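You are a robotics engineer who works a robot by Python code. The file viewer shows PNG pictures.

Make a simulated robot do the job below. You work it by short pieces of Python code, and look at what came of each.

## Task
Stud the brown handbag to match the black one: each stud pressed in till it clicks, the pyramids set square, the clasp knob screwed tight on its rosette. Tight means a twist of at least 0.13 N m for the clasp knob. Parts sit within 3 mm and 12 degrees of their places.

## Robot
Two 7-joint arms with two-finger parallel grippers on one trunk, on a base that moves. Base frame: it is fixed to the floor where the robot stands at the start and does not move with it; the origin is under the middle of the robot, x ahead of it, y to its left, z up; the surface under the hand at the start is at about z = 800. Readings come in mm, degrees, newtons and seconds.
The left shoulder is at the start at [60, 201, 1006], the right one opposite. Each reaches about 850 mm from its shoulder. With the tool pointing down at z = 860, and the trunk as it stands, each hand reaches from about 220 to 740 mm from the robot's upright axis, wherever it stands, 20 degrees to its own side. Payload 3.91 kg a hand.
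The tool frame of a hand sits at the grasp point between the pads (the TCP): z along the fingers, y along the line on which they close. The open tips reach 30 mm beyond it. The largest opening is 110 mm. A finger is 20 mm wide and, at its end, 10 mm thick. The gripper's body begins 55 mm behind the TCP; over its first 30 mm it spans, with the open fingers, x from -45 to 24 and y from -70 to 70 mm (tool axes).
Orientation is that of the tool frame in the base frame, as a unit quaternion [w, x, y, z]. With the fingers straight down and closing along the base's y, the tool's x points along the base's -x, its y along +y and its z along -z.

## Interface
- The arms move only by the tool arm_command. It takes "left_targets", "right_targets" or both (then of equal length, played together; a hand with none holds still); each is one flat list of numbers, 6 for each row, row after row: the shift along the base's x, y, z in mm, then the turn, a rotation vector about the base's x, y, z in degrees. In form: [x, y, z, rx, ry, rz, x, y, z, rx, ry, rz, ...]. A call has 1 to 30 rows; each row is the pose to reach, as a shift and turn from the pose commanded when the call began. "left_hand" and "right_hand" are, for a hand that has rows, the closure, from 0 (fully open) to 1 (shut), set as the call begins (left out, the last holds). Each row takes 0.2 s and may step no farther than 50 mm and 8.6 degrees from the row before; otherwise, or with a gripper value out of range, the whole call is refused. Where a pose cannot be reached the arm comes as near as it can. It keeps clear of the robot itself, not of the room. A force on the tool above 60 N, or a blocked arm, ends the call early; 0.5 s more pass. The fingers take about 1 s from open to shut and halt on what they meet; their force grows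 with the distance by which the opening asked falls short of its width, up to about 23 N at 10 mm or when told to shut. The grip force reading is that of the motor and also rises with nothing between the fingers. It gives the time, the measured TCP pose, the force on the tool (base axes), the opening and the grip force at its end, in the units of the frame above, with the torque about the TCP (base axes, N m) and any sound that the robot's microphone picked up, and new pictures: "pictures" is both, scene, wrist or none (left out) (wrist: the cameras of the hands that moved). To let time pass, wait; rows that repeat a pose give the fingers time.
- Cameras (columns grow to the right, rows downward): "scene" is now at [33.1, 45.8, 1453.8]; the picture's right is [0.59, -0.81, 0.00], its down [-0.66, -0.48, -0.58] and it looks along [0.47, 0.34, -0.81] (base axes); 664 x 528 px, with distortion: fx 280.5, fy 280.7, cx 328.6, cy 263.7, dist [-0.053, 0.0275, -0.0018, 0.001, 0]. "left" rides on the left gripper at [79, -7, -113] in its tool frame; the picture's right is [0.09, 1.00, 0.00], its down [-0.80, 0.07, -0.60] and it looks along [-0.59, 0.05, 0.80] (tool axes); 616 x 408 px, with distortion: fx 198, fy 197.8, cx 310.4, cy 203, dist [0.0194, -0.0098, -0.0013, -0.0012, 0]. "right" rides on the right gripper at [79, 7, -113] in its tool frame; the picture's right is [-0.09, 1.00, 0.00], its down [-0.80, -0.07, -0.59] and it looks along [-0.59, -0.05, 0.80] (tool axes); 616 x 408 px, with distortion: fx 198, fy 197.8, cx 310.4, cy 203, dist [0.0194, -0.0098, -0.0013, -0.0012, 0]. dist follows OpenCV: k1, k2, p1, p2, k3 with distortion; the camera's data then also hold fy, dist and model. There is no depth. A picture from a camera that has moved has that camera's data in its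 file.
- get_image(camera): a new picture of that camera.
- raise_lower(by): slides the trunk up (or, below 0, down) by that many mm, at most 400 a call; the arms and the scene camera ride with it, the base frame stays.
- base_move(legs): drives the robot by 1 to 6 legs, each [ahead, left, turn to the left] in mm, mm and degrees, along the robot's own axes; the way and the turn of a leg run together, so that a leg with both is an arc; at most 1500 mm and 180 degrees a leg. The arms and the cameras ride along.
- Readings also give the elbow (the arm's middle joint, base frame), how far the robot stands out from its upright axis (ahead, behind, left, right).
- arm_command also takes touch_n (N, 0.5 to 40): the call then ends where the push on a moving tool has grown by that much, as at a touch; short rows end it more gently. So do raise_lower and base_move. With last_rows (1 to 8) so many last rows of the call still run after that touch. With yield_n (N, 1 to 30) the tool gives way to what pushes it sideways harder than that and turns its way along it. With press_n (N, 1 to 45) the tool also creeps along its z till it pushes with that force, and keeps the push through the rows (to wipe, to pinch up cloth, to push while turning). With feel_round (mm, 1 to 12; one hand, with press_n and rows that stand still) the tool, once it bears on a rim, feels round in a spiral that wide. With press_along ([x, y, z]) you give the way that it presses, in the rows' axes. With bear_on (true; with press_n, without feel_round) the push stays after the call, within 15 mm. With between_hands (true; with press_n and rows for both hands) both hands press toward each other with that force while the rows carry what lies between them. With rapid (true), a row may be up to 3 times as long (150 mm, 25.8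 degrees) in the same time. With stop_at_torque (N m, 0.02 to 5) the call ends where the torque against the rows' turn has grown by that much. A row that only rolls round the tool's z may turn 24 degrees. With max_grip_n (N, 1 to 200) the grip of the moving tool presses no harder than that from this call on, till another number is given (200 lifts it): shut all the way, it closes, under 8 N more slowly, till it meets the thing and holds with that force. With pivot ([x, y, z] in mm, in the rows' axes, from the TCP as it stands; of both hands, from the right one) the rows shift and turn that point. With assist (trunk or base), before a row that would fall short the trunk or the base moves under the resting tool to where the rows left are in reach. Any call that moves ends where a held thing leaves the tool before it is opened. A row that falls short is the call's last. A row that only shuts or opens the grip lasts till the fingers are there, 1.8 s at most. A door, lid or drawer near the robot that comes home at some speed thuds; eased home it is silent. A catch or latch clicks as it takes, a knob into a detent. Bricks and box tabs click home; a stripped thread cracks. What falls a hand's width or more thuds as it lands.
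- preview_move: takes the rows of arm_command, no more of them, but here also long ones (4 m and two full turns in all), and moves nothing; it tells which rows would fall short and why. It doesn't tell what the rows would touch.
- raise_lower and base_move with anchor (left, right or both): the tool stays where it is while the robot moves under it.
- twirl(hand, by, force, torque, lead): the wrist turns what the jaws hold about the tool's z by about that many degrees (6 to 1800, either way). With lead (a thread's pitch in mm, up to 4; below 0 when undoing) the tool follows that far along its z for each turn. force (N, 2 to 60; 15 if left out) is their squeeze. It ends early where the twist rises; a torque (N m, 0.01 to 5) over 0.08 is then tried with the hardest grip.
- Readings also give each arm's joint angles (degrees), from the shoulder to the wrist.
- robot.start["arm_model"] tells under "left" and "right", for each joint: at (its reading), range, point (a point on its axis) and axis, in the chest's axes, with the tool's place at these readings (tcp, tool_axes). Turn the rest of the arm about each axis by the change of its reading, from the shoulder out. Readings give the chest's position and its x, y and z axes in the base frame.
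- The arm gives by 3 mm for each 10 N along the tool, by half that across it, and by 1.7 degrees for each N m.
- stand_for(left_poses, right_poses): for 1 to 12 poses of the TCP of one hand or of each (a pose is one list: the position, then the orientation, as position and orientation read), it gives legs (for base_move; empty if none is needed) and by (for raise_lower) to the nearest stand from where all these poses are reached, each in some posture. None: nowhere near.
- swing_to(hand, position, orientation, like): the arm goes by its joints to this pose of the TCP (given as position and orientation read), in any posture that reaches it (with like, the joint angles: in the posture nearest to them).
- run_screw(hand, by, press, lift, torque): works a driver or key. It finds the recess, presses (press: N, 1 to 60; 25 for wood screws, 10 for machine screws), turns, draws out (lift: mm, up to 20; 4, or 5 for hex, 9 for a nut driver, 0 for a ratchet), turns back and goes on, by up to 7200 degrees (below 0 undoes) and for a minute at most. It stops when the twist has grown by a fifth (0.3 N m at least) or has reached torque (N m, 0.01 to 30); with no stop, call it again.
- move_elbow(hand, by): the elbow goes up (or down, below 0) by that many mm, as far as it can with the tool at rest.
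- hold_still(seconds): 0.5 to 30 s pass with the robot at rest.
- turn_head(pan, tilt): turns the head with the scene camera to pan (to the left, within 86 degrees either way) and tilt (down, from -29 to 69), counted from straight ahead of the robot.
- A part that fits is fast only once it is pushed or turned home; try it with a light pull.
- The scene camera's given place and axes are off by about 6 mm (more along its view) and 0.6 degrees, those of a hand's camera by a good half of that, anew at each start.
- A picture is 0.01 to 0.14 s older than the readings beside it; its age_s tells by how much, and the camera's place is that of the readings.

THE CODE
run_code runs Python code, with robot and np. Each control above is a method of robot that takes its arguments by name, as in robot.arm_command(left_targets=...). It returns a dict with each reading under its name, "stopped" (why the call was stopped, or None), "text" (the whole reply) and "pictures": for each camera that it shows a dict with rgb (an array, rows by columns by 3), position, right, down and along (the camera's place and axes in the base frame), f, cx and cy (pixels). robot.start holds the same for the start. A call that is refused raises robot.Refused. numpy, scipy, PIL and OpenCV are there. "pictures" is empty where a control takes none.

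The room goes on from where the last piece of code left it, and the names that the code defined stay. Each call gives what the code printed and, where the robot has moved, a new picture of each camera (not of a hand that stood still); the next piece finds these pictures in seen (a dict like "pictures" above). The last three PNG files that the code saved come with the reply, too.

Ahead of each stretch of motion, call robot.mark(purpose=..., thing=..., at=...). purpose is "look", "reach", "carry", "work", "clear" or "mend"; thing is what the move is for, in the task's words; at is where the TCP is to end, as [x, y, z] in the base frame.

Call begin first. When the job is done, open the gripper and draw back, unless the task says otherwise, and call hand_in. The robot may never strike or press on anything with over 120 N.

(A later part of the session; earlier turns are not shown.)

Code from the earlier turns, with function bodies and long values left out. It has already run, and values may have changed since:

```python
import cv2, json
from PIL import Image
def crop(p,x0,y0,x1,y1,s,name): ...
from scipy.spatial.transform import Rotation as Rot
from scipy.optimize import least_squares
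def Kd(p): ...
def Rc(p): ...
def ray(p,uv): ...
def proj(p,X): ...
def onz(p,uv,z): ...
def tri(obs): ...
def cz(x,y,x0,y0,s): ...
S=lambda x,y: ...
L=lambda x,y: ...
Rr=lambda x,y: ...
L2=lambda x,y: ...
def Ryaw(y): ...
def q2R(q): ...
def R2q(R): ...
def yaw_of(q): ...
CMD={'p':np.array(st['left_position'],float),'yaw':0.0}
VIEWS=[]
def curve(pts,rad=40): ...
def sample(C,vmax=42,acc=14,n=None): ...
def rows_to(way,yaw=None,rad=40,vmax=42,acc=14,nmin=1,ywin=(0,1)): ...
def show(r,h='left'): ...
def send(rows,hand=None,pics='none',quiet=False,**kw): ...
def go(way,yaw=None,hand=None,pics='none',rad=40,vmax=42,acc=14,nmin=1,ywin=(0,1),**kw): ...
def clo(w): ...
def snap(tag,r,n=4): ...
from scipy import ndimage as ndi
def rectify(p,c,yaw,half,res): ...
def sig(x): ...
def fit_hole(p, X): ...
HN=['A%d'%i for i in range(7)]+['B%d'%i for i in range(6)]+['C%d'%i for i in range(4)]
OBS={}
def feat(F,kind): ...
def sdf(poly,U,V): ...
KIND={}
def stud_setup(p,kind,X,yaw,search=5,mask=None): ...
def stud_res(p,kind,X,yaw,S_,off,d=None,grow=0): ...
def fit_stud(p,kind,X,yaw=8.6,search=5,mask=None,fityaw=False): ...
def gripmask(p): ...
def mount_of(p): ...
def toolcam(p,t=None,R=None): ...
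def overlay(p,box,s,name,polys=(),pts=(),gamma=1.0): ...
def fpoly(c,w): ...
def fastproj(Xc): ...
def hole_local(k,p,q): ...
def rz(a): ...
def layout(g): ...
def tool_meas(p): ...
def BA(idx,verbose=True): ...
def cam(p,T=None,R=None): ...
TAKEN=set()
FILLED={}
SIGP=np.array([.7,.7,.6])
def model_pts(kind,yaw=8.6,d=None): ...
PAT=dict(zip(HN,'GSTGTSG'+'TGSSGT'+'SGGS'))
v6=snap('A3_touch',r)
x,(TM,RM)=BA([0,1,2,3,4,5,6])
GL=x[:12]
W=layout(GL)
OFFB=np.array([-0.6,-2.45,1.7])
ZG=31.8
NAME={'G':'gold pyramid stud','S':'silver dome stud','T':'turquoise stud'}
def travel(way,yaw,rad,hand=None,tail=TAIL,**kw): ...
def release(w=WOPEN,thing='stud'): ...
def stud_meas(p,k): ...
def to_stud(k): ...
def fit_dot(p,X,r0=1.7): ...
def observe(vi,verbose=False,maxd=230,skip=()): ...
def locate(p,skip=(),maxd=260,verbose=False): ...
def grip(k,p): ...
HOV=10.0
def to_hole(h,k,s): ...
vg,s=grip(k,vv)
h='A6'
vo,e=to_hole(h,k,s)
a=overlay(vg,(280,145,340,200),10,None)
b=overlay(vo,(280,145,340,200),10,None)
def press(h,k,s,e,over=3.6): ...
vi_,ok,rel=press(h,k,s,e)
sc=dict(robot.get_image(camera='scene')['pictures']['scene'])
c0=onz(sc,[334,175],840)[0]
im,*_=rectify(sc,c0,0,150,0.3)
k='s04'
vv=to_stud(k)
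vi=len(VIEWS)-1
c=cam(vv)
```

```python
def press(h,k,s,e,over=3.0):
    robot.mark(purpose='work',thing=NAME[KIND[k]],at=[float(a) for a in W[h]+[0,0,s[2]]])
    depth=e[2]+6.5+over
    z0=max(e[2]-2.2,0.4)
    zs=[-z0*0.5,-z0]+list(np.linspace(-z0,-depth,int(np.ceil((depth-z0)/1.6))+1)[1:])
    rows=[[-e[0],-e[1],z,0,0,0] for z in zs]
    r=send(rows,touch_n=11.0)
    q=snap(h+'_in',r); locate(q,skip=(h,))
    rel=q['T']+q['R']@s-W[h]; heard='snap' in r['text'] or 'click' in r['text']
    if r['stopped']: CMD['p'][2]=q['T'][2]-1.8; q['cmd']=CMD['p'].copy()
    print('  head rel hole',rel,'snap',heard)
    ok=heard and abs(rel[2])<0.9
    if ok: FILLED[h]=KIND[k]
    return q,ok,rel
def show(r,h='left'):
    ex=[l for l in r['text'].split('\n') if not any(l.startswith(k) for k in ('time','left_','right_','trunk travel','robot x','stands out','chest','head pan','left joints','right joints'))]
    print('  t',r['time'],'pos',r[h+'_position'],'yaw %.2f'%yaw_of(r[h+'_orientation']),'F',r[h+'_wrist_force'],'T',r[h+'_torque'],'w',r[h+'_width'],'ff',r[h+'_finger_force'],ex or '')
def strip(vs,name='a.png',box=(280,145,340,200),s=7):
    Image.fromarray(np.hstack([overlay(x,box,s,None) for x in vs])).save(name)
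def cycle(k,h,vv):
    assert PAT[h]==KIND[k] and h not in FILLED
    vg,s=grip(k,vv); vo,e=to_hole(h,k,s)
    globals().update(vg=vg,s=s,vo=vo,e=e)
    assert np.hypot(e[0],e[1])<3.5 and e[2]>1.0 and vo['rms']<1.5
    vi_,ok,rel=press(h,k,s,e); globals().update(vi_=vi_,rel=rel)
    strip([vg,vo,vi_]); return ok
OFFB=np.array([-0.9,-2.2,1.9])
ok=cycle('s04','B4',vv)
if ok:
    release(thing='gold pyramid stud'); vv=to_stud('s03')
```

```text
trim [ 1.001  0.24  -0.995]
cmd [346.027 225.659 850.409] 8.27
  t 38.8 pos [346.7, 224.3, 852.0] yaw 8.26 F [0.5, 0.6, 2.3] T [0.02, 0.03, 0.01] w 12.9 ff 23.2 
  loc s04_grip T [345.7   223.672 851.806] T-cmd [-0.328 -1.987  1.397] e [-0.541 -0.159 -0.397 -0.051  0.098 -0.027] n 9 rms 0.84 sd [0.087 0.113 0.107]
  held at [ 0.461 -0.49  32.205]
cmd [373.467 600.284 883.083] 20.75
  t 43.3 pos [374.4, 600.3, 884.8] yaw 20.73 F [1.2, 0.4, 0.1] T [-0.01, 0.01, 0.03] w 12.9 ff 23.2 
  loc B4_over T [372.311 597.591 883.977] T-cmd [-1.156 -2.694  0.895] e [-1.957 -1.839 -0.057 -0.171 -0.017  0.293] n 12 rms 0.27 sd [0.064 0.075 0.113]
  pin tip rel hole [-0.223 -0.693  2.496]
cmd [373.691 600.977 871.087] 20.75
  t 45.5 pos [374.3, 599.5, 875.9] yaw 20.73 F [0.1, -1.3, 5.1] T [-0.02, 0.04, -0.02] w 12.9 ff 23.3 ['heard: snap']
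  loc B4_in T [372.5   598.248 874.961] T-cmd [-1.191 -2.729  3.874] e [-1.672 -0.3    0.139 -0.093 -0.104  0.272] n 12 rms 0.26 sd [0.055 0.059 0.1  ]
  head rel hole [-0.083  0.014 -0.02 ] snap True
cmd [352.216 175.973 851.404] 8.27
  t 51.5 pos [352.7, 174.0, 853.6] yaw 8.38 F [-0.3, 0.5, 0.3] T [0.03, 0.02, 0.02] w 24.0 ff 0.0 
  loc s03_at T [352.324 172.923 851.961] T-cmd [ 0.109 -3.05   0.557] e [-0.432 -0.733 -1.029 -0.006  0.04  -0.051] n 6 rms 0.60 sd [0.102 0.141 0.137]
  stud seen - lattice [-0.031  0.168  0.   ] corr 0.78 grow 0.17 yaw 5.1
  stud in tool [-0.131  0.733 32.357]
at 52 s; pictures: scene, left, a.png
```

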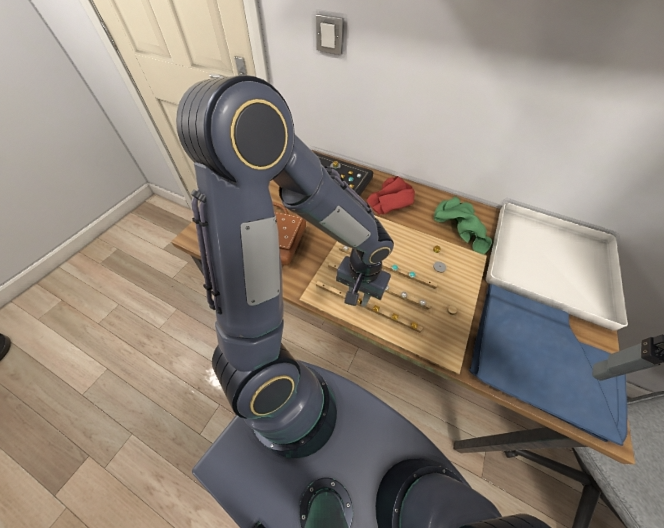

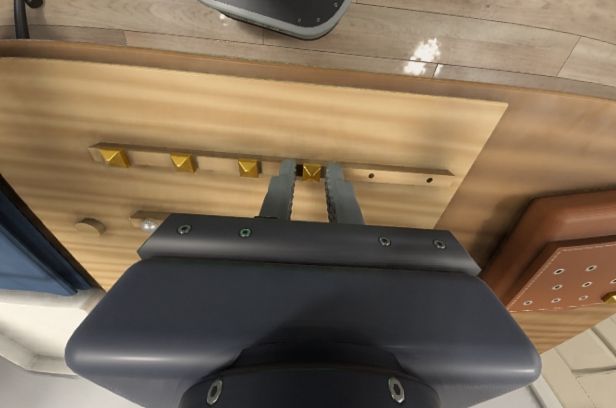

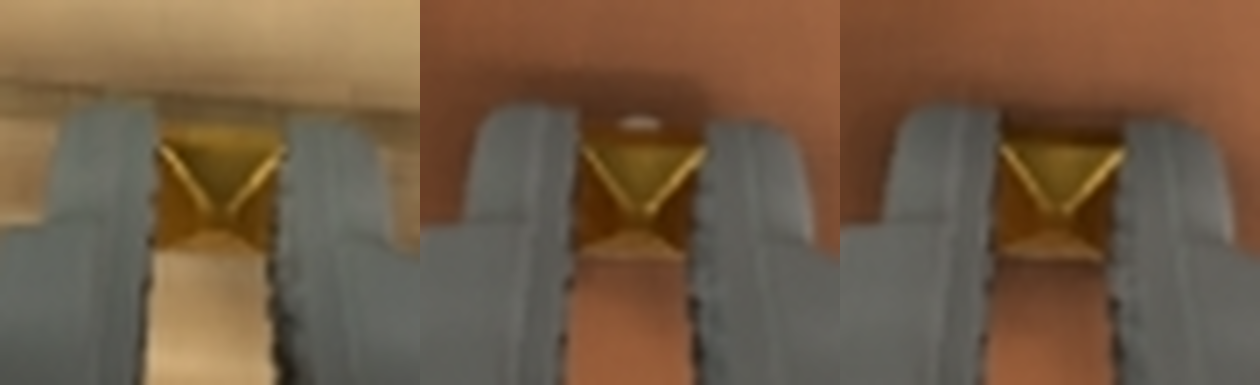

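```python
GL=GL.copy(); GL[0]+=1.2; GL[1]+=0.5; GL[3]-=0.35; W=layout(GL)
OFFB=np.array([0.1,-2.1,1.4]); OFFS=np.array([-0.1,-2.6,0.8])
ok=cycle('s03','C2',vv)
if ok:
    release(thing='gold pyramid stud'); vv=to_stud('s02')
    ok=cycle('s02','A0',vv)
if ok:
    release(thing='gold pyramid stud'); vv=to_stud('s01')
Image.fromarray(vi_['rgb']).save('b.png')
```

```text
cmd [352.216 175.973 851.404] 8.27
  t 52.3 pos [353.2, 174.1, 853.7] yaw 8.38 F [-0.3, -0.3, 0.3] T [0.04, 0.04, 0.0] w 12.9 ff 22.9 
  loc s03_grip T [353.004 173.185 851.799] T-cmd [ 0.789 -2.788  0.396] e [ 0.196 -0.308 -0.278 -0.078  0.012 -0.05 ] n 6 rms 0.63 sd [0.104 0.148 0.142]
  held at [ 0.527  0.491 32.199]
cmd [338.204 605.146 883.577] 20.4
  t 56.9 pos [339.0, 604.7, 883.3] yaw 20.51 F [-0.1, -0.2, 0.1] T [-0.01, 0.03, -0.05] w 12.9 ff 23.2 
  loc C2_over T [338.229 604.09  883.729] T-cmd [ 0.024 -1.056  0.153] e [-0.696  0.632  0.96  -0.069 -0.082 -0.062] n 8 rms 0.30 sd [0.106 0.096 0.16 ]
  pin tip rel hole [-0.088  0.824  2.254]
cmd [338.293 604.323 871.822] 20.4
  t 59.2 pos [337.5, 604.4, 875.7] yaw 20.51 F [1.7, 0.9, 3.5] T [0.04, 0.0, 0.05] w 12.9 ff 23.0 ['heard: snap']
  loc C2_in T [338.122 603.046 875.479] T-cmd [-0.171 -1.277  3.656] e [ 0.58  -0.803  0.391 -0.119 -0.079 -0.183] n 8 rms 0.34 sd [0.104 0.092 0.157]
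  head rel hole [-0.205 -0.15   0.504] snap True
cmd [359.605 126.827 850.904] 8.27
  t 65.2 pos [359.7, 125.4, 850.9] yaw 8.38 F [0.2, -0.1, 0.6] T [-0.02, -0.02, -0.04] w 24.0 ff 0.1 
  loc s02_at T [359.753 124.786 850.584] T-cmd [ 0.148 -2.041 -0.319] e [ 0.199 -0.443  0.166 -0.061 -0.01  -0.059] n 5 rms 0.51 sd [0.118 0.127 0.162]
  stud seen - lattice [-0.228 -0.349  0.   ] corr 0.77 grow 0.60 yaw 6.8
  stud in tool [ 0.217 -0.526 30.981]
  trim [-0.248 -0.559  0.819]
cmd [359.357 126.268 851.723] 8.27
  t 66.6 pos [359.9, 125.9, 853.3] yaw 8.38 F [-0.7, -1.5, 1.2] T [-0.02, 0.0, 0.0] w 12.7 ff 23.2 
  loc s02_grip T [358.879 124.638 851.625] T-cmd [-0.477 -1.63  -0.098] e [ 0.441 -0.483 -0.882 -0.052 -0.011 -0.093] n 5 rms 0.47 sd [0.119 0.127 0.161]
  held at [-0.68  -0.496 32.019]
cmd [454.815 472.009 883.397] 20.4
  t 70.7 pos [456.2, 472.6, 885.9] yaw 20.28 F [0.2, -0.4, 0.1] T [-0.01, 0.0, 0.02] w 12.7 ff 22.7 
  loc A0_over T [455.107 470.769 884.907] T-cmd [ 0.292 -1.24   1.51 ] e [-0.161 -0.913 -0.121  0.049 -0.178 -0.131] n 13 rms 0.83 sd [0.064 0.051 0.148]
  pin tip rel hole [0.244 0.739 3.61 ]
cmd [454.571 471.27  870.287] 20.4
  t 73.0 pos [454.3, 470.3, 874.4] yaw 20.39 F [1.2, 3.2, 5.8] T [0.13, 0.03, -0.04] w 12.7 ff 23.2 ['heard: snap']
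  loc A0_in T [454.607 469.767 874.648] T-cmd [ 0.037 -1.503  4.361] e [ 1.348 -0.496  0.955  0.047 -0.094 -0.189] n 12 rms 0.94 sd [0.058 0.047 0.136]
  head rel hole [-0.268 -0.101 -0.148] snap True
cmd [366.794  77.38  850.904] 8.27
  t 78.8 pos [368.0, 76.4, 851.5] yaw 8.49 F [-0.3, 0.2, 0.5] T [0.02, -0.03, 0.0] w 23.6 ff 0.0 
  loc s01_at T [366.675  75.814 851.63 ] T-cmd [-0.118 -1.567  0.727] e [-0.31  -0.608  0.213 -0.008  0.011 -0.029] n 6 rms 0.66 sd [0.151 0.136 0.249]
  stud seen - lattice [-0.206 -0.142  0.   ] corr 0.77 grow 0.41 yaw 6.4
  stud in tool [ 0.229 -0.962 32.028]
at 79 s; pictures: scene, left, a.png, b.png
```

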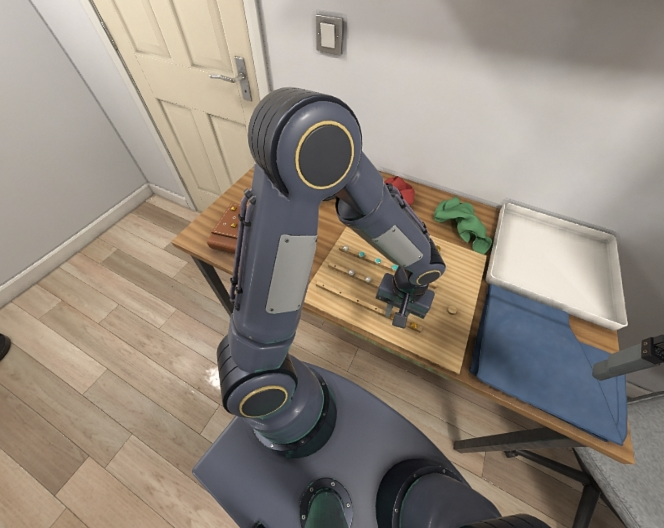

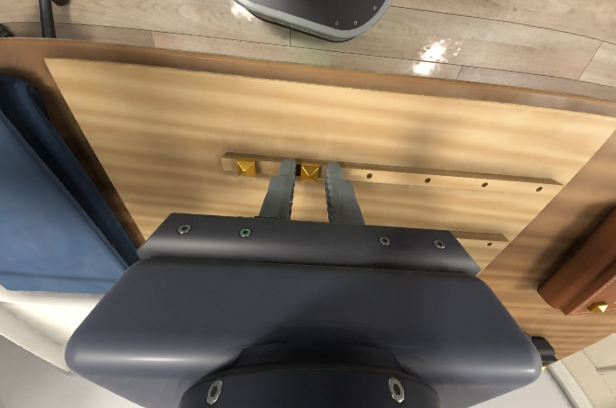

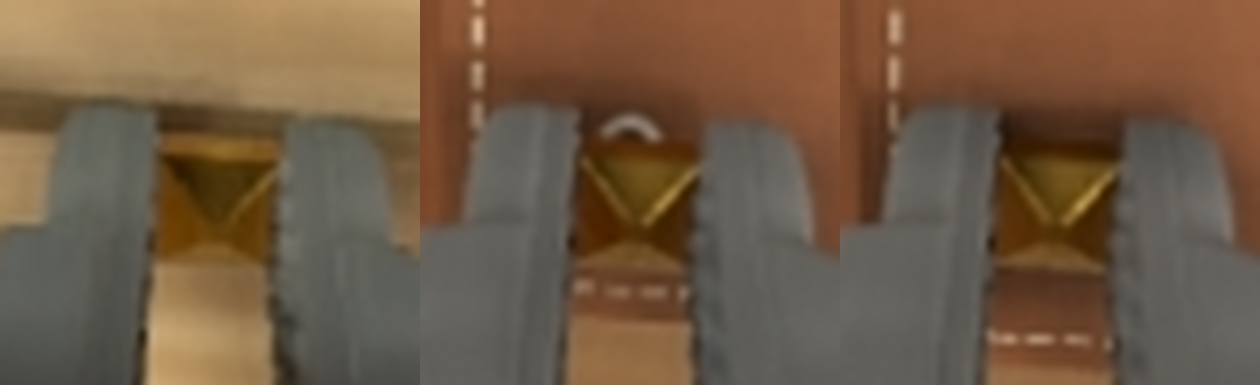

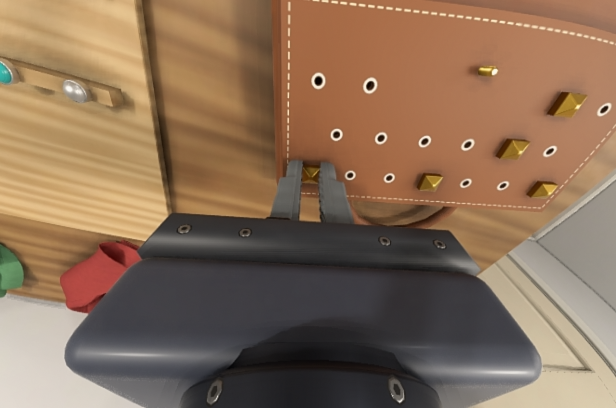

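```python
SK=['s%d%d'%(i,j) for i in range(3) for j in range(6)]
_locate=locate
def locate(p,skip=(),maxd=260,verbose=False):
    atbag=p['tcp'][1]>400
    return _locate(p,tuple(skip)+tuple(SK if atbag else HN),maxd,verbose)
OFFB=np.array([0.1,-1.5,1.1]); OFFS=np.array([-0.1,-1.9,0.5])
ok=cycle('s01','B1',vv)
if ok:
    release(thing='gold pyramid stud'); vv=to_stud('s00')
    ok=cycle('s00','C1',vv)
if ok:
    release(thing='gold pyramid stud'); vv=to_stud('s14')
    overlay(vv,(270,135,350,205),12,'c.png')
Image.fromarray(vi_['rgb']).save('b.png')
```

```text
trim [ 0.018 -1.033 -0.227]
cmd [366.812  76.347 850.677] 8.27
  t 80.2 pos [365.6, 75.8, 851.4] yaw 8.26 F [-0.6, 0.0, 0.8] T [0.03, 0.01, 0.06] w 13.1 ff 23.2 
  loc s01_grip T [366.78   74.292 850.892] T-cmd [-0.032 -2.055  0.215] e [ 1.691 -0.353 -0.628 -0.032 -0.043 -0.069] n 6 rms 0.65 sd [0.151 0.129 0.242]
  held at [ 0.013  0.529 31.288]
cmd [408.123 506.997 882.966] 20.4
  t 84.5 pos [407.4, 506.2, 884.8] yaw 20.39 F [0.2, -0.5, -0.3] T [0.0, 0.01, 0.01] w 13.1 ff 22.3 
  loc B1_over T [408.15  504.721 884.473] T-cmd [ 0.026 -2.276  1.508] e [ 0.712 -0.108  0.194  0.003 -0.037 -0.108] n 9 rms 0.34 sd [0.078 0.062 0.125]
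  pin tip rel hole [-0.151 -0.84   3.908]
cmd [408.274 507.837 869.558] 20.4
  t 86.7 pos [409.9, 507.8, 881.0] yaw 20.39 F [-0.7, -0.7, 2.9] T [-0.04, -0.01, 0.06] w 13.1 ff 23.5 ["stopped in row 8 (left hand): the force on the tool changed by as much as was asked; the commanded pose now lies on the row's line, as far along as the tool got"]
  loc B1_in T [409.299 506.558 880.432] T-cmd [ 1.026 -1.279 10.874] e [-0.166  0.32  -0.13  -0.03  -0.079 -0.124] n 9 rms 0.30 sd [0.073 0.057 0.119]
  head rel hole [1.161 1.075 6.366] snap False
at 87 s; pictures: scene, left, a.png, b.png
```

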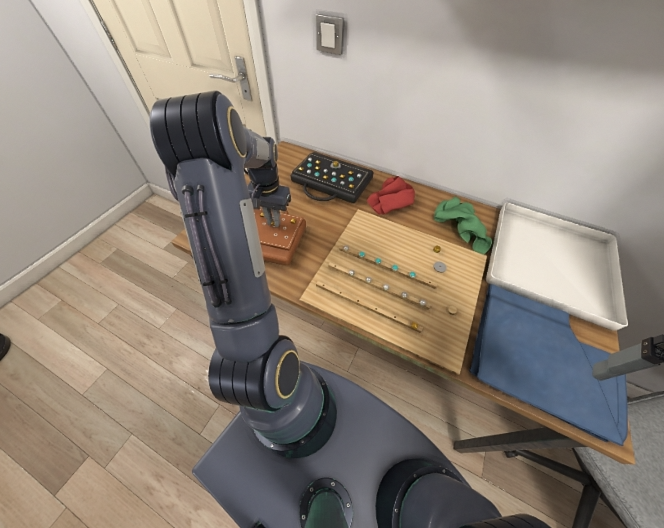

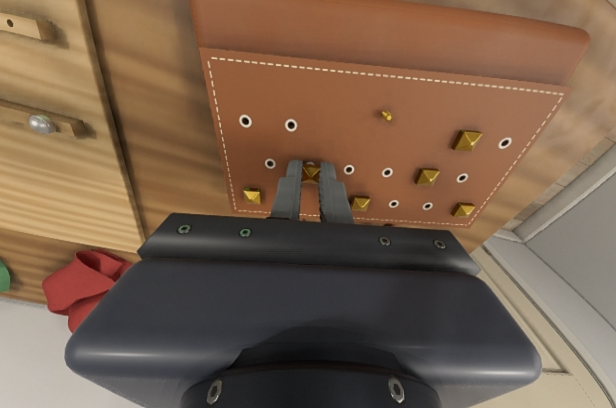

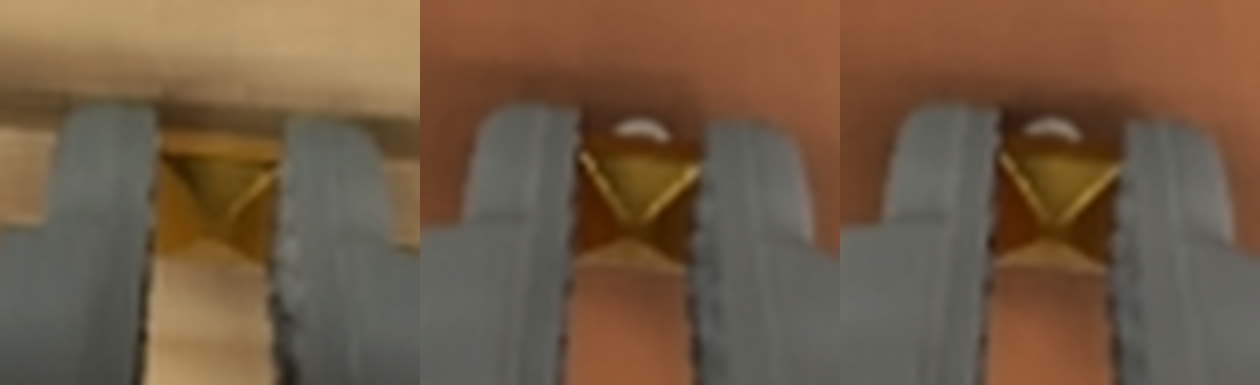

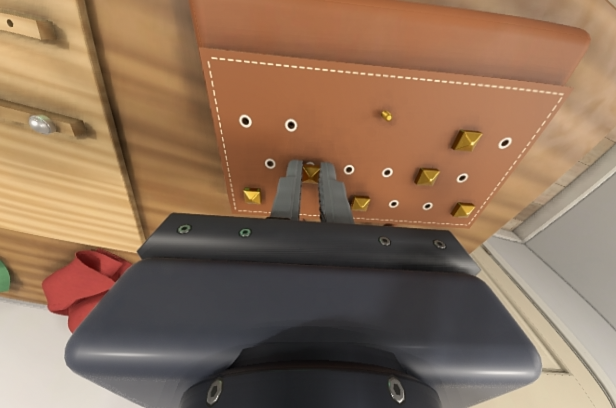

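```python
def nudge(h,s,e,dz=0.0):
    r=send([[-e[0],-e[1],dz,0,0,0]],quiet=True)
    q=snap(h+'_nudge',r); locate(q,skip=(h,))
    e=q['T']+q['R']@(s+[0,0,6.5])-W[h]; print('  pin tip rel hole',e,'F',r['left_wrist_force']); return q,e
def press(h,k,s,e,over=3.0):
    robot.mark(purpose='work',thing=NAME[KIND[k]],at=[float(a) for a in W[h]+[0,0,s[2]]])
    depth=e[2]+6.5+over
    zs=list(np.linspace(0,-depth,int(np.ceil(depth/1.6))+1)[1:])
    rows=[[-e[0]*0.7,-e[1]*0.7,z,0,0,0] for z in zs]
    r=send(rows,touch_n=9.5)
    q=snap(h+'_in',r); locate(q,skip=(h,))
    rel=q['T']+q['R']@s-W[h]; heard='snap' in r['text'] or 'click' in r['text']
    if r['stopped']: CMD['p'][2]=q['T'][2]-1.6; q['cmd']=CMD['p'].copy()
    print('  head rel hole',rel,'snap',heard)
    ok=heard and abs(rel[2])<0.9
    if ok: FILLED[h]=KIND[k]
    return q,ok,rel
k,h='s01','B1'
robot.mark(purpose='mend',thing='gold pyramid stud',at=[float(a) for a in W[h]+[0,0,s[2]+7.5]])
vo,e=nudge(h,s,rel,dz=2.2)
if np.hypot(e[0],e[1])>0.6: vo,e=nudge(h,s,e)
if np.hypot(e[0],e[1])<0.8: vi_,ok,rel=press(h,k,s,e)
strip([vg,vo,vi_])
```

```text
loc B1_nudge T [407.655 505.363 881.617] T-cmd [ 0.542 -1.4    0.785] e [ 0.156 -0.382  0.793 -0.031 -0.085 -0.066] n 9 rms 0.35 sd [0.077 0.059 0.124]
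  pin tip rel hole [-0.511 -0.1    1.051] F [-0.2, 0.3, -0.6]
cmd [407.471 506.832 870.281] 20.4
  t 89.3 pos [407.2, 505.1, 873.0] yaw 20.39 F [-1.8, 1.1, 6.4] T [-0.03, 0.05, -0.03] w 13.1 ff 22.9 ['heard: snap']
  loc B1_in T [407.8   505.199 874.084] T-cmd [ 0.329 -1.633  3.803] e [ 0.425  0.464  0.584 -0.042 -0.104 -0.07 ] n 9 rms 0.34 sd [0.069 0.051 0.118]
  head rel hole [-0.343 -0.273  0.019] snap True
at 89 s; pictures: scene, left, a.png
```

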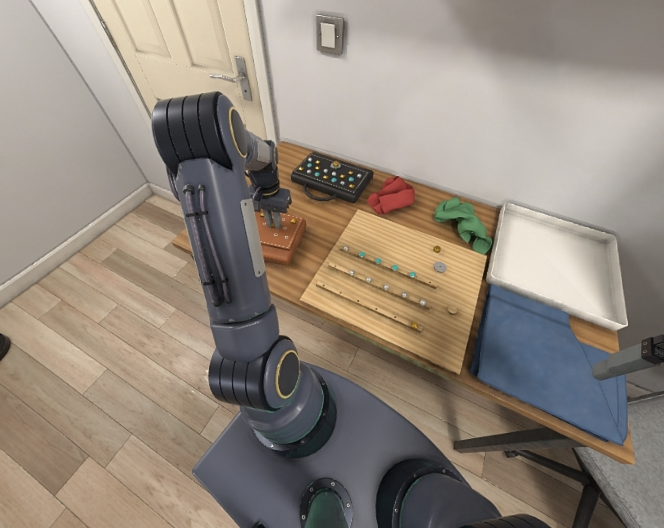

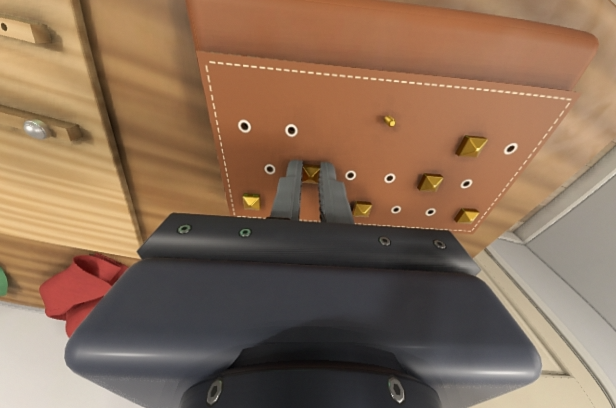

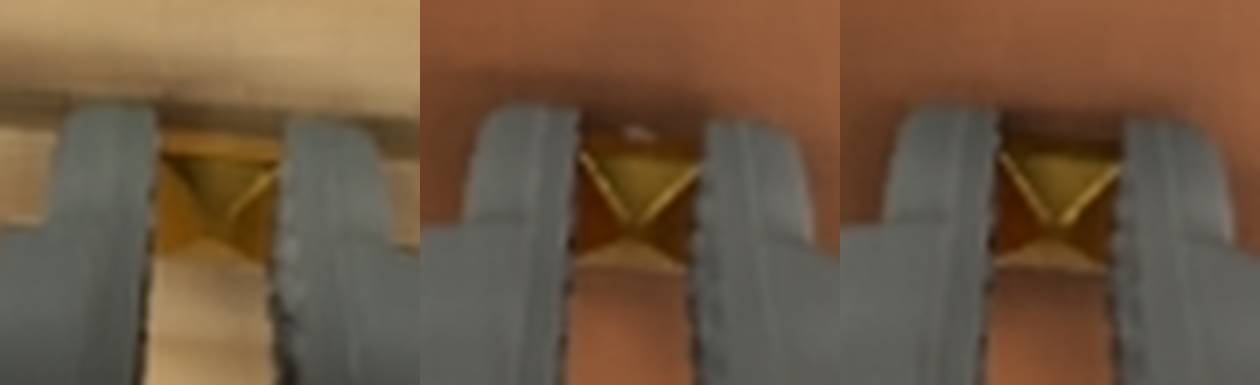

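```python
HOV=8.9; BIAS=np.array([0.19,0.13,0])
def cycle(k,h,vv):
    assert PAT[h]==KIND[k] and h not in FILLED
    vg,s=grip(k,vv); vo,e=to_hole(h,k,s); e=e+BIAS
    globals().update(vg=vg,s=s,vo=vo,e=e,k=k,h=h)
    assert np.hypot(e[0],e[1])<3.5 and e[2]>0.3 and vo['rms']<1.5
    for n in range(2):
        if np.hypot(e[0],e[1])<0.65: break
        vo,e=nudge(h,s,e*0.9,dz=min(0,1.6-e[2])); e=e+BIAS
    globals().update(vo=vo,e=e)
    vi_,ok,rel=press(h,k,s,e); globals().update(vi_=vi_,rel=rel)
    strip([vg,vo,vi_]); return ok
OFFB=np.array([0.3,-1.5,1.1])
release(thing='gold pyramid stud'); vv=to_stud('s00')
ok=cycle('s00','C1',vv)
if ok:
    release(thing='gold pyramid stud'); vv=to_stud('s14')
    overlay(vv,(270,135,350,205),12,'c.png')
Image.fromarray(vi_['rgb']).save('b.png')
```

```text
cmd [373.983  27.234 851.204] 8.27
  t 95.4 pos [373.4, 26.1, 852.4] yaw 8.38 F [-1.3, 0.4, 0.1] T [0.0, -0.01, 0.03] w 24.1 ff 0.1 
  loc s00_at T [374.018  24.902 850.955] T-cmd [ 0.035 -2.332 -0.249] e [ 0.228 -0.092 -1.707 -0.034  0.005 -0.021] n 7 rms 1.01 sd [0.188 0.188 0.359]
  stud seen - lattice [-0.212 -0.204  0.   ] corr 0.80 grow 0.33 yaw 9.5
  stud in tool [ 0.106  0.352 31.352]
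cmd [373.983  27.234 851.204] 8.27
  t 96.2 pos [372.9, 25.8, 852.8] yaw 8.02 F [0.2, -0.9, 0.1] T [-0.05, -0.01, -0.01] w 13.2 ff 22.6 
  loc s00_grip T [373.675  25.269 851.411] T-cmd [-0.308 -1.965  0.208] e [ 0.577  0.085 -0.917 -0.141  0.001  0.09 ] n 7 rms 1.04 sd [0.19  0.186 0.369]
  held at [-0.217 -0.088 31.807]
cmd [383.428 480.24  882.385] 20.4
  t 100.9 pos [384.6, 479.3, 883.4] yaw 20.51 F [-0.4, -0.8, 0.2] T [0.02, -0.04, -0.02] w 13.2 ff 23.2 
  loc C1_over T [383.743 479.698 883.219] T-cmd [ 0.315 -0.542  0.833] e [-0.192  1.227 -0.403 -0.082 -0.085  0.016] n 5 rms 0.38 sd [0.134 0.086 0.193]
  pin tip rel hole [0.069 0.962 2.134]
  loc C1_nudge T [383.185 477.868 883.269] T-cmd [-0.01  -1.39   1.417] e [ 1.434  0.83   0.56  -0.038 -0.077  0.003] n 5 rms 0.38 sd [0.136 0.086 0.193]
  pin tip rel hole [-0.49  -0.882  2.184] F [1.0, 0.6, -0.1]
  loc C1_nudge T [383.26  478.244 882.778] T-cmd [-0.205 -1.69   1.51 ] e [ 0.841  0.072  1.282 -0.037 -0.09  -0.048] n 5 rms 0.58 sd [0.14  0.09  0.203]
  pin tip rel hole [-0.443 -0.454  1.693] F [1.5, 0.3, 0.0]
cmd [383.642 480.161 870.076] 20.4
  t 104.3 pos [383.1, 479.2, 875.5] yaw 20.51 F [0.2, -1.9, 2.3] T [-0.05, 0.05, 0.02] w 13.2 ff 23.3 ['heard: snap', "stopped in row 7 (left hand): the force on the tool changed by as much as was asked; the commanded pose now lies on the row's line, as far along as the tool got"]
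  loc C1_in T [383.376 478.643 875.186] T-cmd [-0.266 -1.519  5.111] e [ 0.302  0.256  0.139 -0.039 -0.079 -0.051] n 5 rms 0.38 sd [0.126 0.078 0.181]
  head rel hole [-0.341 -0.151  0.601] snap True
cmd [414.091 235.032 851.204] 8.27
  t 108.3 pos [413.9, 232.7, 852.7] yaw 8.15 F [0.0, 0.0, 0.3] T [0.01, 0.0, 0.03] w 24.0 ff 0.0 
  loc s14_at T [414.683 231.687 851.566] T-cmd [ 0.592 -3.345  0.362] e [ 0.173 -0.599 -1.021 -0.041  0.15  -0.065] n 11 rms 1.14 sd [0.059 0.072 0.149]
  stud seen - lattice [0.426 0.051 0.   ] corr 0.83 grow 0.82 yaw 8.3
  stud in tool [ 0.549  1.53  31.961]
at 108 s; pictures: scene, left, a.png, c.png, b.png
```

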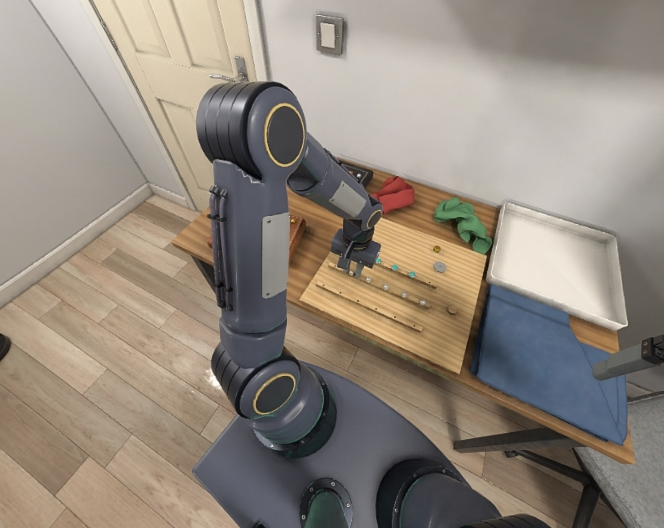

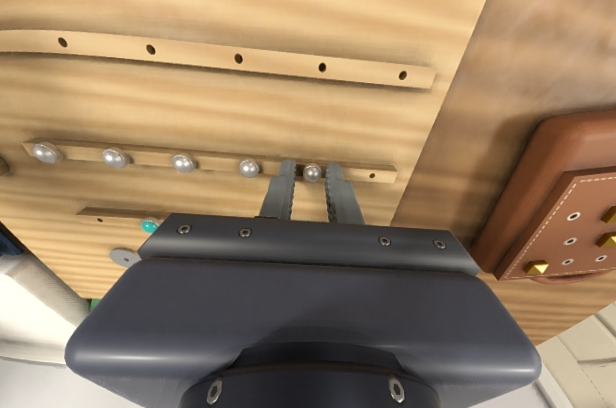

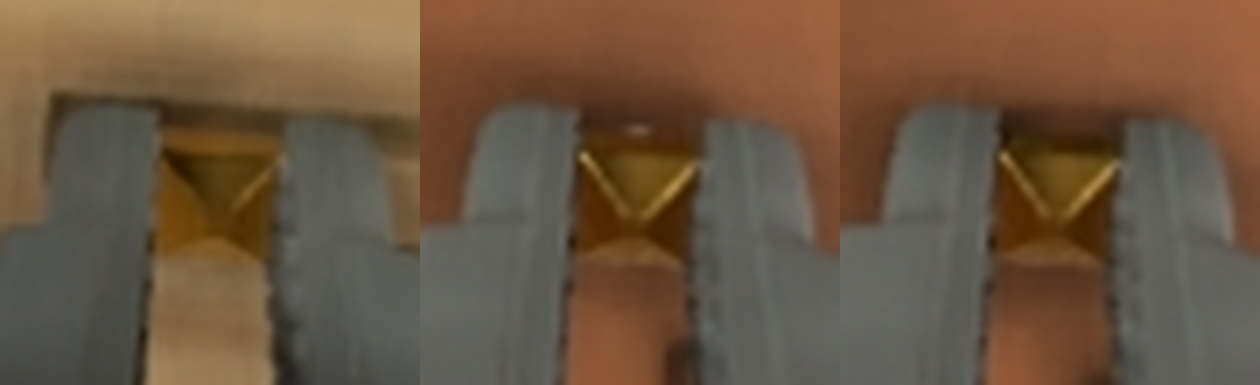

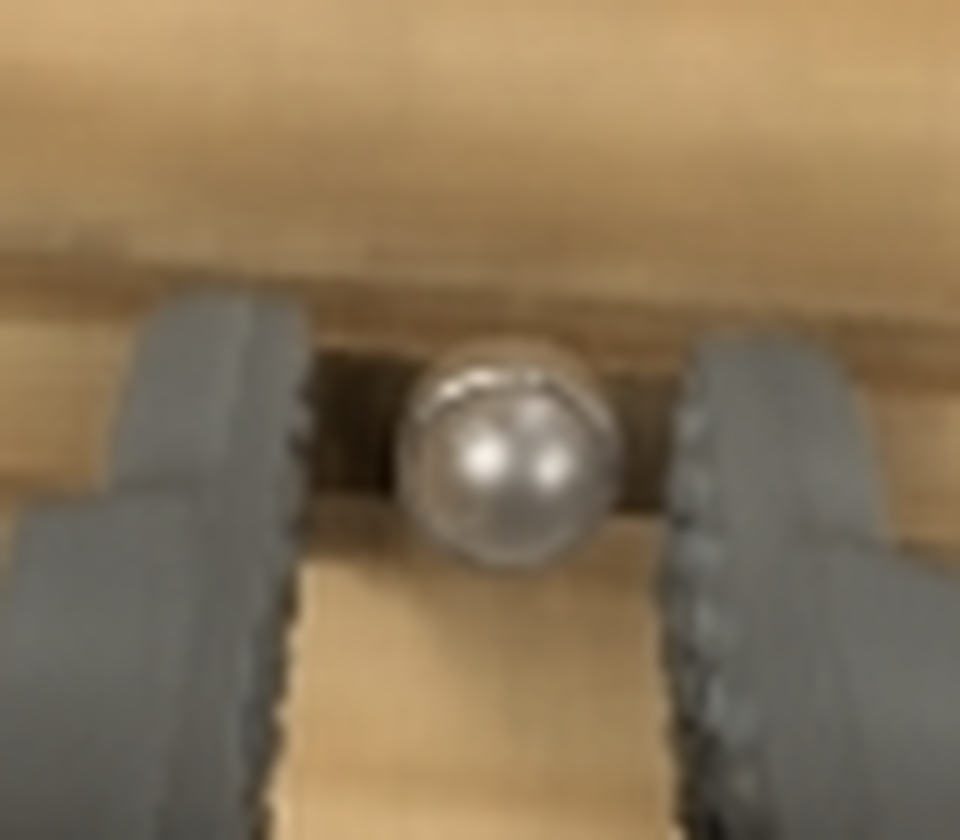

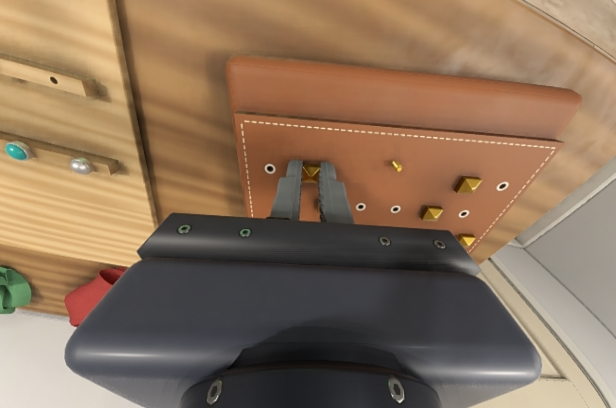

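```python
GL_old=GL.copy(); GL_old[0]-=1.2; GL_old[1]-=0.5; GL_old[3]+=0.35
cref=cam(v6)
im,A,B,ex,ey=rectify(cref,GL_old[:3],GL_old[3],125,0.25)
Image.fromarray(np.clip(im,0,255).astype(np.uint8)).save('a.png')
lum=im.mean(-1)
rowp=lum[:,200:380].mean(1); colp=lum[250:400].mean(0)
g=np.linspace(-125,125,1001)
from scipy.signal import find_peaks
print(g[find_peaks(rowp,prominence=12)[0]],g[find_peaks(colp,prominence=12)[0]])
```

```text
[-35.   -29.25  -3.    29.    35.25  52.5   85.75] [-118.   -102.25  -96.25  -69.    -63.     63.25   69.25   96.25  102.25  118.  ]
at 108 s; pictures: a.png
```

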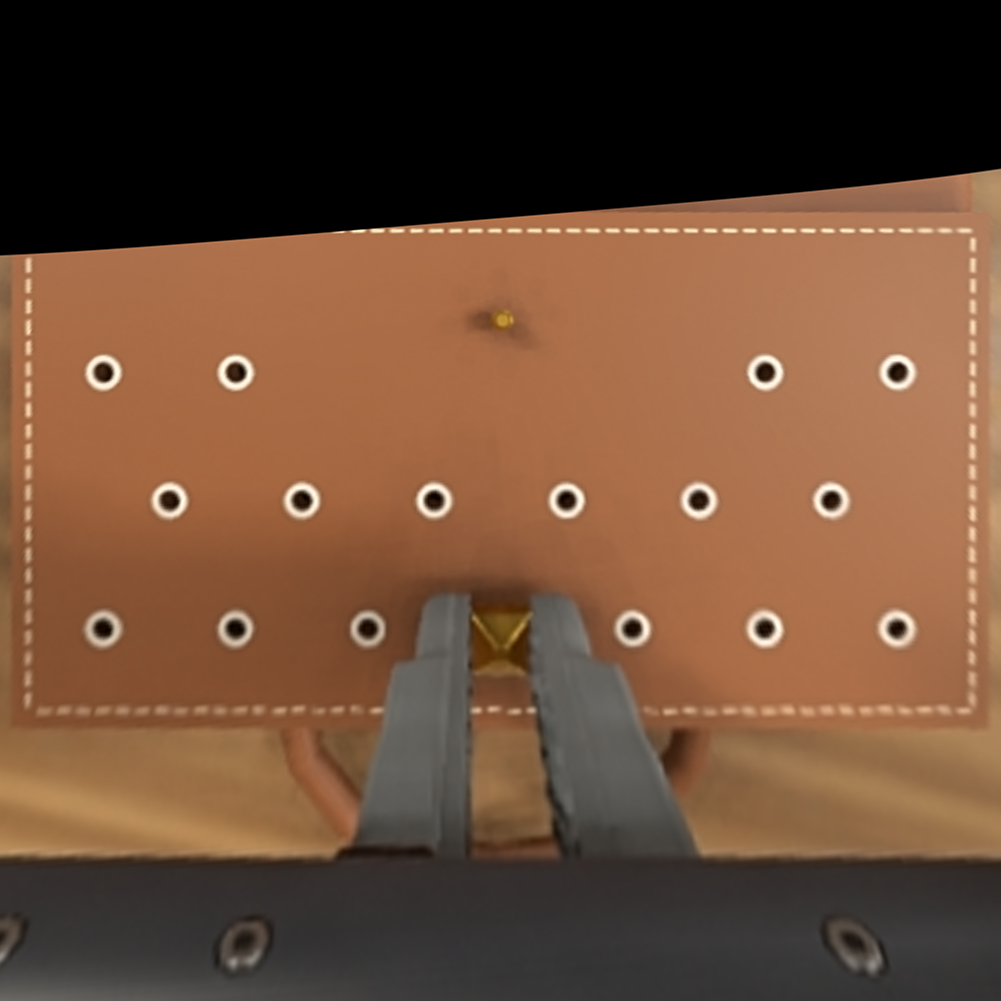

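```python
LINES=[(0,-67.5,c) for c in np.arange(-100,101,25)]+[(0,52.6,c) for c in np.arange(-100,101,25)]+[(1,sg*118.0,c) for sg in(-1,1) for c in (-50,-28,-6,16,38)]
def stitch_obs(p,G=None):
    G=GL if G is None else G
    c=cam(p); Rb=rz(G[3]); out=[]; lum=(p['F']@np.array([0.1,0.45,0.45])).astype(np.float32)
    mk=ndi.binary_dilation(p['mask'],iterations=2)
    for ax,val,cc in LINES:
        t=np.arange(-9.75,9.76,0.5); n=np.arange(-3.6,3.61,0.15); Tt,Nn=np.meshgrid(t,n)
        Lc=np.zeros(Tt.shape+(3,)); Lc[...,ax]=val+Nn; Lc[...,1-ax]=cc+Tt
        X=G[:3]+Lc.reshape(-1,3)@Rb.T
        if ((X-c['position'])@c['along']).min()<30 or np.linalg.norm((X.mean(0)-c['position'])[:2])>190: continue
        uv=proj(c,X)
        if uv.min()<3 or uv[:,0].max()>612 or uv[:,1].max()>404: continue
        ui=np.round(uv).astype(int)
        if mk[ui[:,1],ui[:,0]].any(): continue
        uv=uv.reshape(Tt.shape+(2,)).astype(np.float32)
        pr=cv2.remap(lum,uv[...,0],uv[...,1],cv2.INTER_CUBIC).mean(1)
        def f(x): 
            M=np.c_[np.ones_like(n),n,np.exp(-0.5*((n-x[0])/x[1])**2)]; kk=np.linalg.lstsq(M,pr,rcond=None)[0]; f.k=kk; return M@kk-pr
        o=least_squares(f,[n[8:-8][np.argmax(pr[8:-8])]+1e-3,0.7],bounds=([-3,0.3],[3,1.6])); f(o.x)
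        if f.k[2]<20 or np.std(o.fun)>0.09*f.k[2]: continue
        l=np.zeros(3); l[ax]=val+o.x[0]; l[1-ax]=cc
        out.append((ax,val,proj(c,G[:3]+Rb@l)[0],o.x[0],cc))
    return out
def locate_bag(p,skip=(),G=None,useholes=True,quiet=False):
    G=GL if G is None else G
    vi=[i for i,q in enumerate(VIEWS) if q is p][0]
    observe(vi,False,260,tuple(skip)+tuple(SK)); O=OBS[vi]; ks=list(O) if useholes else []
    t,Rt=tool_meas(p); X=np.array([W[k] for k in ks]).reshape(-1,3); uv=np.array([O[k] for k in ks]).reshape(-1,2); Rb=rz(G[3])
    K_,d_=Kd(p)
    for it in range(2):
        so=stitch_obs(p,G)
        nn=cv2.undistortPointsIter(np.array([a[2] for a in so]).reshape(-1,1,2),K_,d_,None,None,(3,50,1e-9)).reshape(-1,2) if so else np.zeros((0,2))
        dirs=np.c_[nn,np.ones(len(nn))]; axs=np.array([a[0] for a in so],int); vals=np.array([a[1] for a in so])
        def res(e):
            R2=Rot.from_rotvec(np.radians(e[3:])).as_matrix()@Rt; o_=t+e[:3]+R2@TM; v_=dirs@(R2@RM).T
            Lc=(o_+v_*((G[2]-o_[2])/v_[:,2])[:,None]-G[:3])@Rb
            return np.r_[e[:3]/[1.2,1.2,0.8],e[3:]/[0.1,0.1,0.25],((fastproj((X-o_)@(R2@RM))-uv)/0.1).ravel(),(Lc[np.arange(len(axs)),axs]-vals)/0.2]
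        o=least_squares(res,np.zeros(6),loss='soft_l1',f_scale=2.0); e=o.x
        p['T']=t+e[:3]; p['R']=Rot.from_rotvec(np.radians(e[3:])).as_matrix()@Rt
    p['sd']=np.sqrt(np.diag(np.linalg.inv(o.jac.T@o.jac)))[:3]; p['rms']=np.sqrt(np.mean(o.fun[6:]**2))
    if not quiet: print('  loc',p['tag'],'T',p['T'],'T-cmd',p['T']-p['cmd'],'e',e,'n',len(ks),len(so),'rms %.2f'%p['rms'],'sd',p['sd'])
acc={}
for p in VIEWS:
    if p['tag'] in('B4_over','C2_over','C2_in','A0_over','B1_over','C1_in','B1_in'):
        T0=p['T'].copy(); R0=p['R'].copy()
        if p['tag']=='B4_over': continue
        for a in stitch_obs(p): acc.setdefault((a[0],a[1]),[]).append(a[3])
        locate_bag(p,(p['tag'][:2],),useholes=False,quiet=True); a=p['T']-T0
        locate_bag(p,(p['tag'][:2],),quiet=True); print(p['tag'],'stitch only',a,'both',p['T']-T0,p['sd'],round(p['rms'],2))
for kk,a in acc.items(): print(kk,len(a),np.mean(a),np.std(a))
```

```text
C2_over stitch only [-0.042 -0.116  0.08 ] both [-0.068 -0.021  0.043] [0.082 0.09  0.133] 0.31
C2_in stitch only [-0.007 -0.222  0.184] both [-0.003  0.005 -0.02 ] [0.076 0.085 0.127] 0.27
A0_over stitch only [0.248 0.06  0.129] both [-0.02  -0.013  0.247] [0.06  0.047 0.13 ] 0.32
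B1_over stitch only [-0.028 -0.002  0.015] both [-0.027  0.012  0.036] [0.062 0.058 0.094] 0.38
B1_in stitch only [-0.026 -0.042  0.041] both [-0.061  0.009  0.073] [0.059 0.054 0.088] 0.36
B1_in stitch only [ 0.045 -0.24  -0.244] both [-0.046  0.012  0.071] [0.057 0.05  0.091] 0.3
C1_in stitch only [-0.008 -0.157 -0.103] both [-0.093 -0.017  0.092] [0.103 0.072 0.159] 0.31
(0, -67.5) 58 0.06572549972378454 0.04440685965621053
(1, -118.0) 24 0.03555708496061321 0.08129058224850913
(1, 118.0) 15 0.06379239534212953 0.06600958263881505
(0, 52.6) 14 -0.06603935383868985 0.12047969329302834
at 108 s; pictures: none, as the robot has not moved
```

```python
def locate(p,skip=(),maxd=260,verbose=False):
    if p['tcp'][1]>400: return locate_bag(p,skip)
    return _locate(p,tuple(skip)+tuple(HN),maxd,verbose)
OFFS=np.array([0.2,-2.6,0.3]); OFFB=np.array([0.2,-1.4,1.0])
def cycle(k,h,vv):
    assert PAT[h]==KIND[k] and h not in FILLED
    vg,s=grip(k,vv); vo,e=to_hole(h,k,s); e=e+BIAS
    globals().update(vg=vg,s=s,vo=vo,e=e,k=k,h=h)
    assert np.hypot(e[0],e[1])<3.5 and e[2]>0.3 and vo['rms']<1.5
    for n in range(2):
        if np.hypot(e[0],e[1])<(0.7 if n==0 else 0.85): break
        vo,e=nudge(h,s,e*0.75,dz=min(0,1.6-e[2])); e=e+BIAS
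    globals().update(vo=vo,e=e)
    vi_,ok,rel=press(h,k,s,e); globals().update(vi_=vi_,rel=rel)
    strip([vg,vo,vi_]); return ok
ok=cycle('s14','A5',vv)
if ok:
    release(thing='silver dome stud'); vv=to_stud('s13')
```

```text
trim [-0.692  1.445 -0.162]
cmd [413.399 236.477 851.042] 8.27
  t 109.9 pos [412.9, 234.0, 851.3] yaw 8.15 F [-0.5, -0.4, -0.6] T [0.01, 0.0, 0.0] w 13.8 ff 23.1 
  loc s14_grip T [413.629 232.873 850.469] T-cmd [ 0.23  -3.605 -0.573] e [ 0.263 -0.47  -0.681 -0.098  0.062 -0.072] n 11 rms 1.26 sd [0.057 0.071 0.153]
  held at [-0.359  0.21  30.865]
cmd [397.364 626.48  881.543] 20.4
  t 113.7 pos [398.6, 625.2, 882.8] yaw 20.51 F [-0.2, 0.1, -0.1] T [-0.01, -0.01, -0.01] w 13.8 ff 22.8 
  loc A5_over T [397.387 625.363 882.848] T-cmd [ 0.023 -1.116  1.304] e [-0.005  0.506  0.297 -0.014 -0.007 -0.15 ] n 9 14 rms 0.34 sd [0.06  0.048 0.098]
  pin tip rel hole [-0.055  0.251  2.706]
cmd [397.27  626.213 869.338] 20.4
  t 115.6 pos [397.0, 625.4, 873.9] yaw 20.51 F [-1.8, -0.7, 9.0] T [-0.09, 0.07, 0.02] w 13.8 ff 22.6 ['heard: snap']
  loc A5_in T [396.955 624.777 874.006] T-cmd [-0.315 -1.436  4.669] e [-0.177  0.367  0.488 -0.074 -0.019 -0.073] n 9 13 rms 0.49 sd [0.051 0.043 0.093]
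  head rel hole [-0.482 -0.272  0.365] snap True
cmd [420.98  186.286 851.404] 8.27
  t 121.2 pos [421.7, 185.3, 852.7] yaw 8.15 F [1.0, -0.9, -0.4] T [0.04, 0.01, 0.01] w 23.6 ff 0.0 
  loc s13_at T [420.518 184.294 852.339] T-cmd [-0.462 -1.992  0.935] e [-0.169 -0.301 -0.47   0.037  0.124 -0.166] n 12 rms 1.12 sd [0.056 0.07  0.09 ]
  stud seen - lattice [-0.007  0.032  0.   ] corr 0.77 grow 0.96 yaw 8.3
  stud in tool [-0.63  -0.73  32.733]
at 121 s; pictures: scene, left, a.png
```

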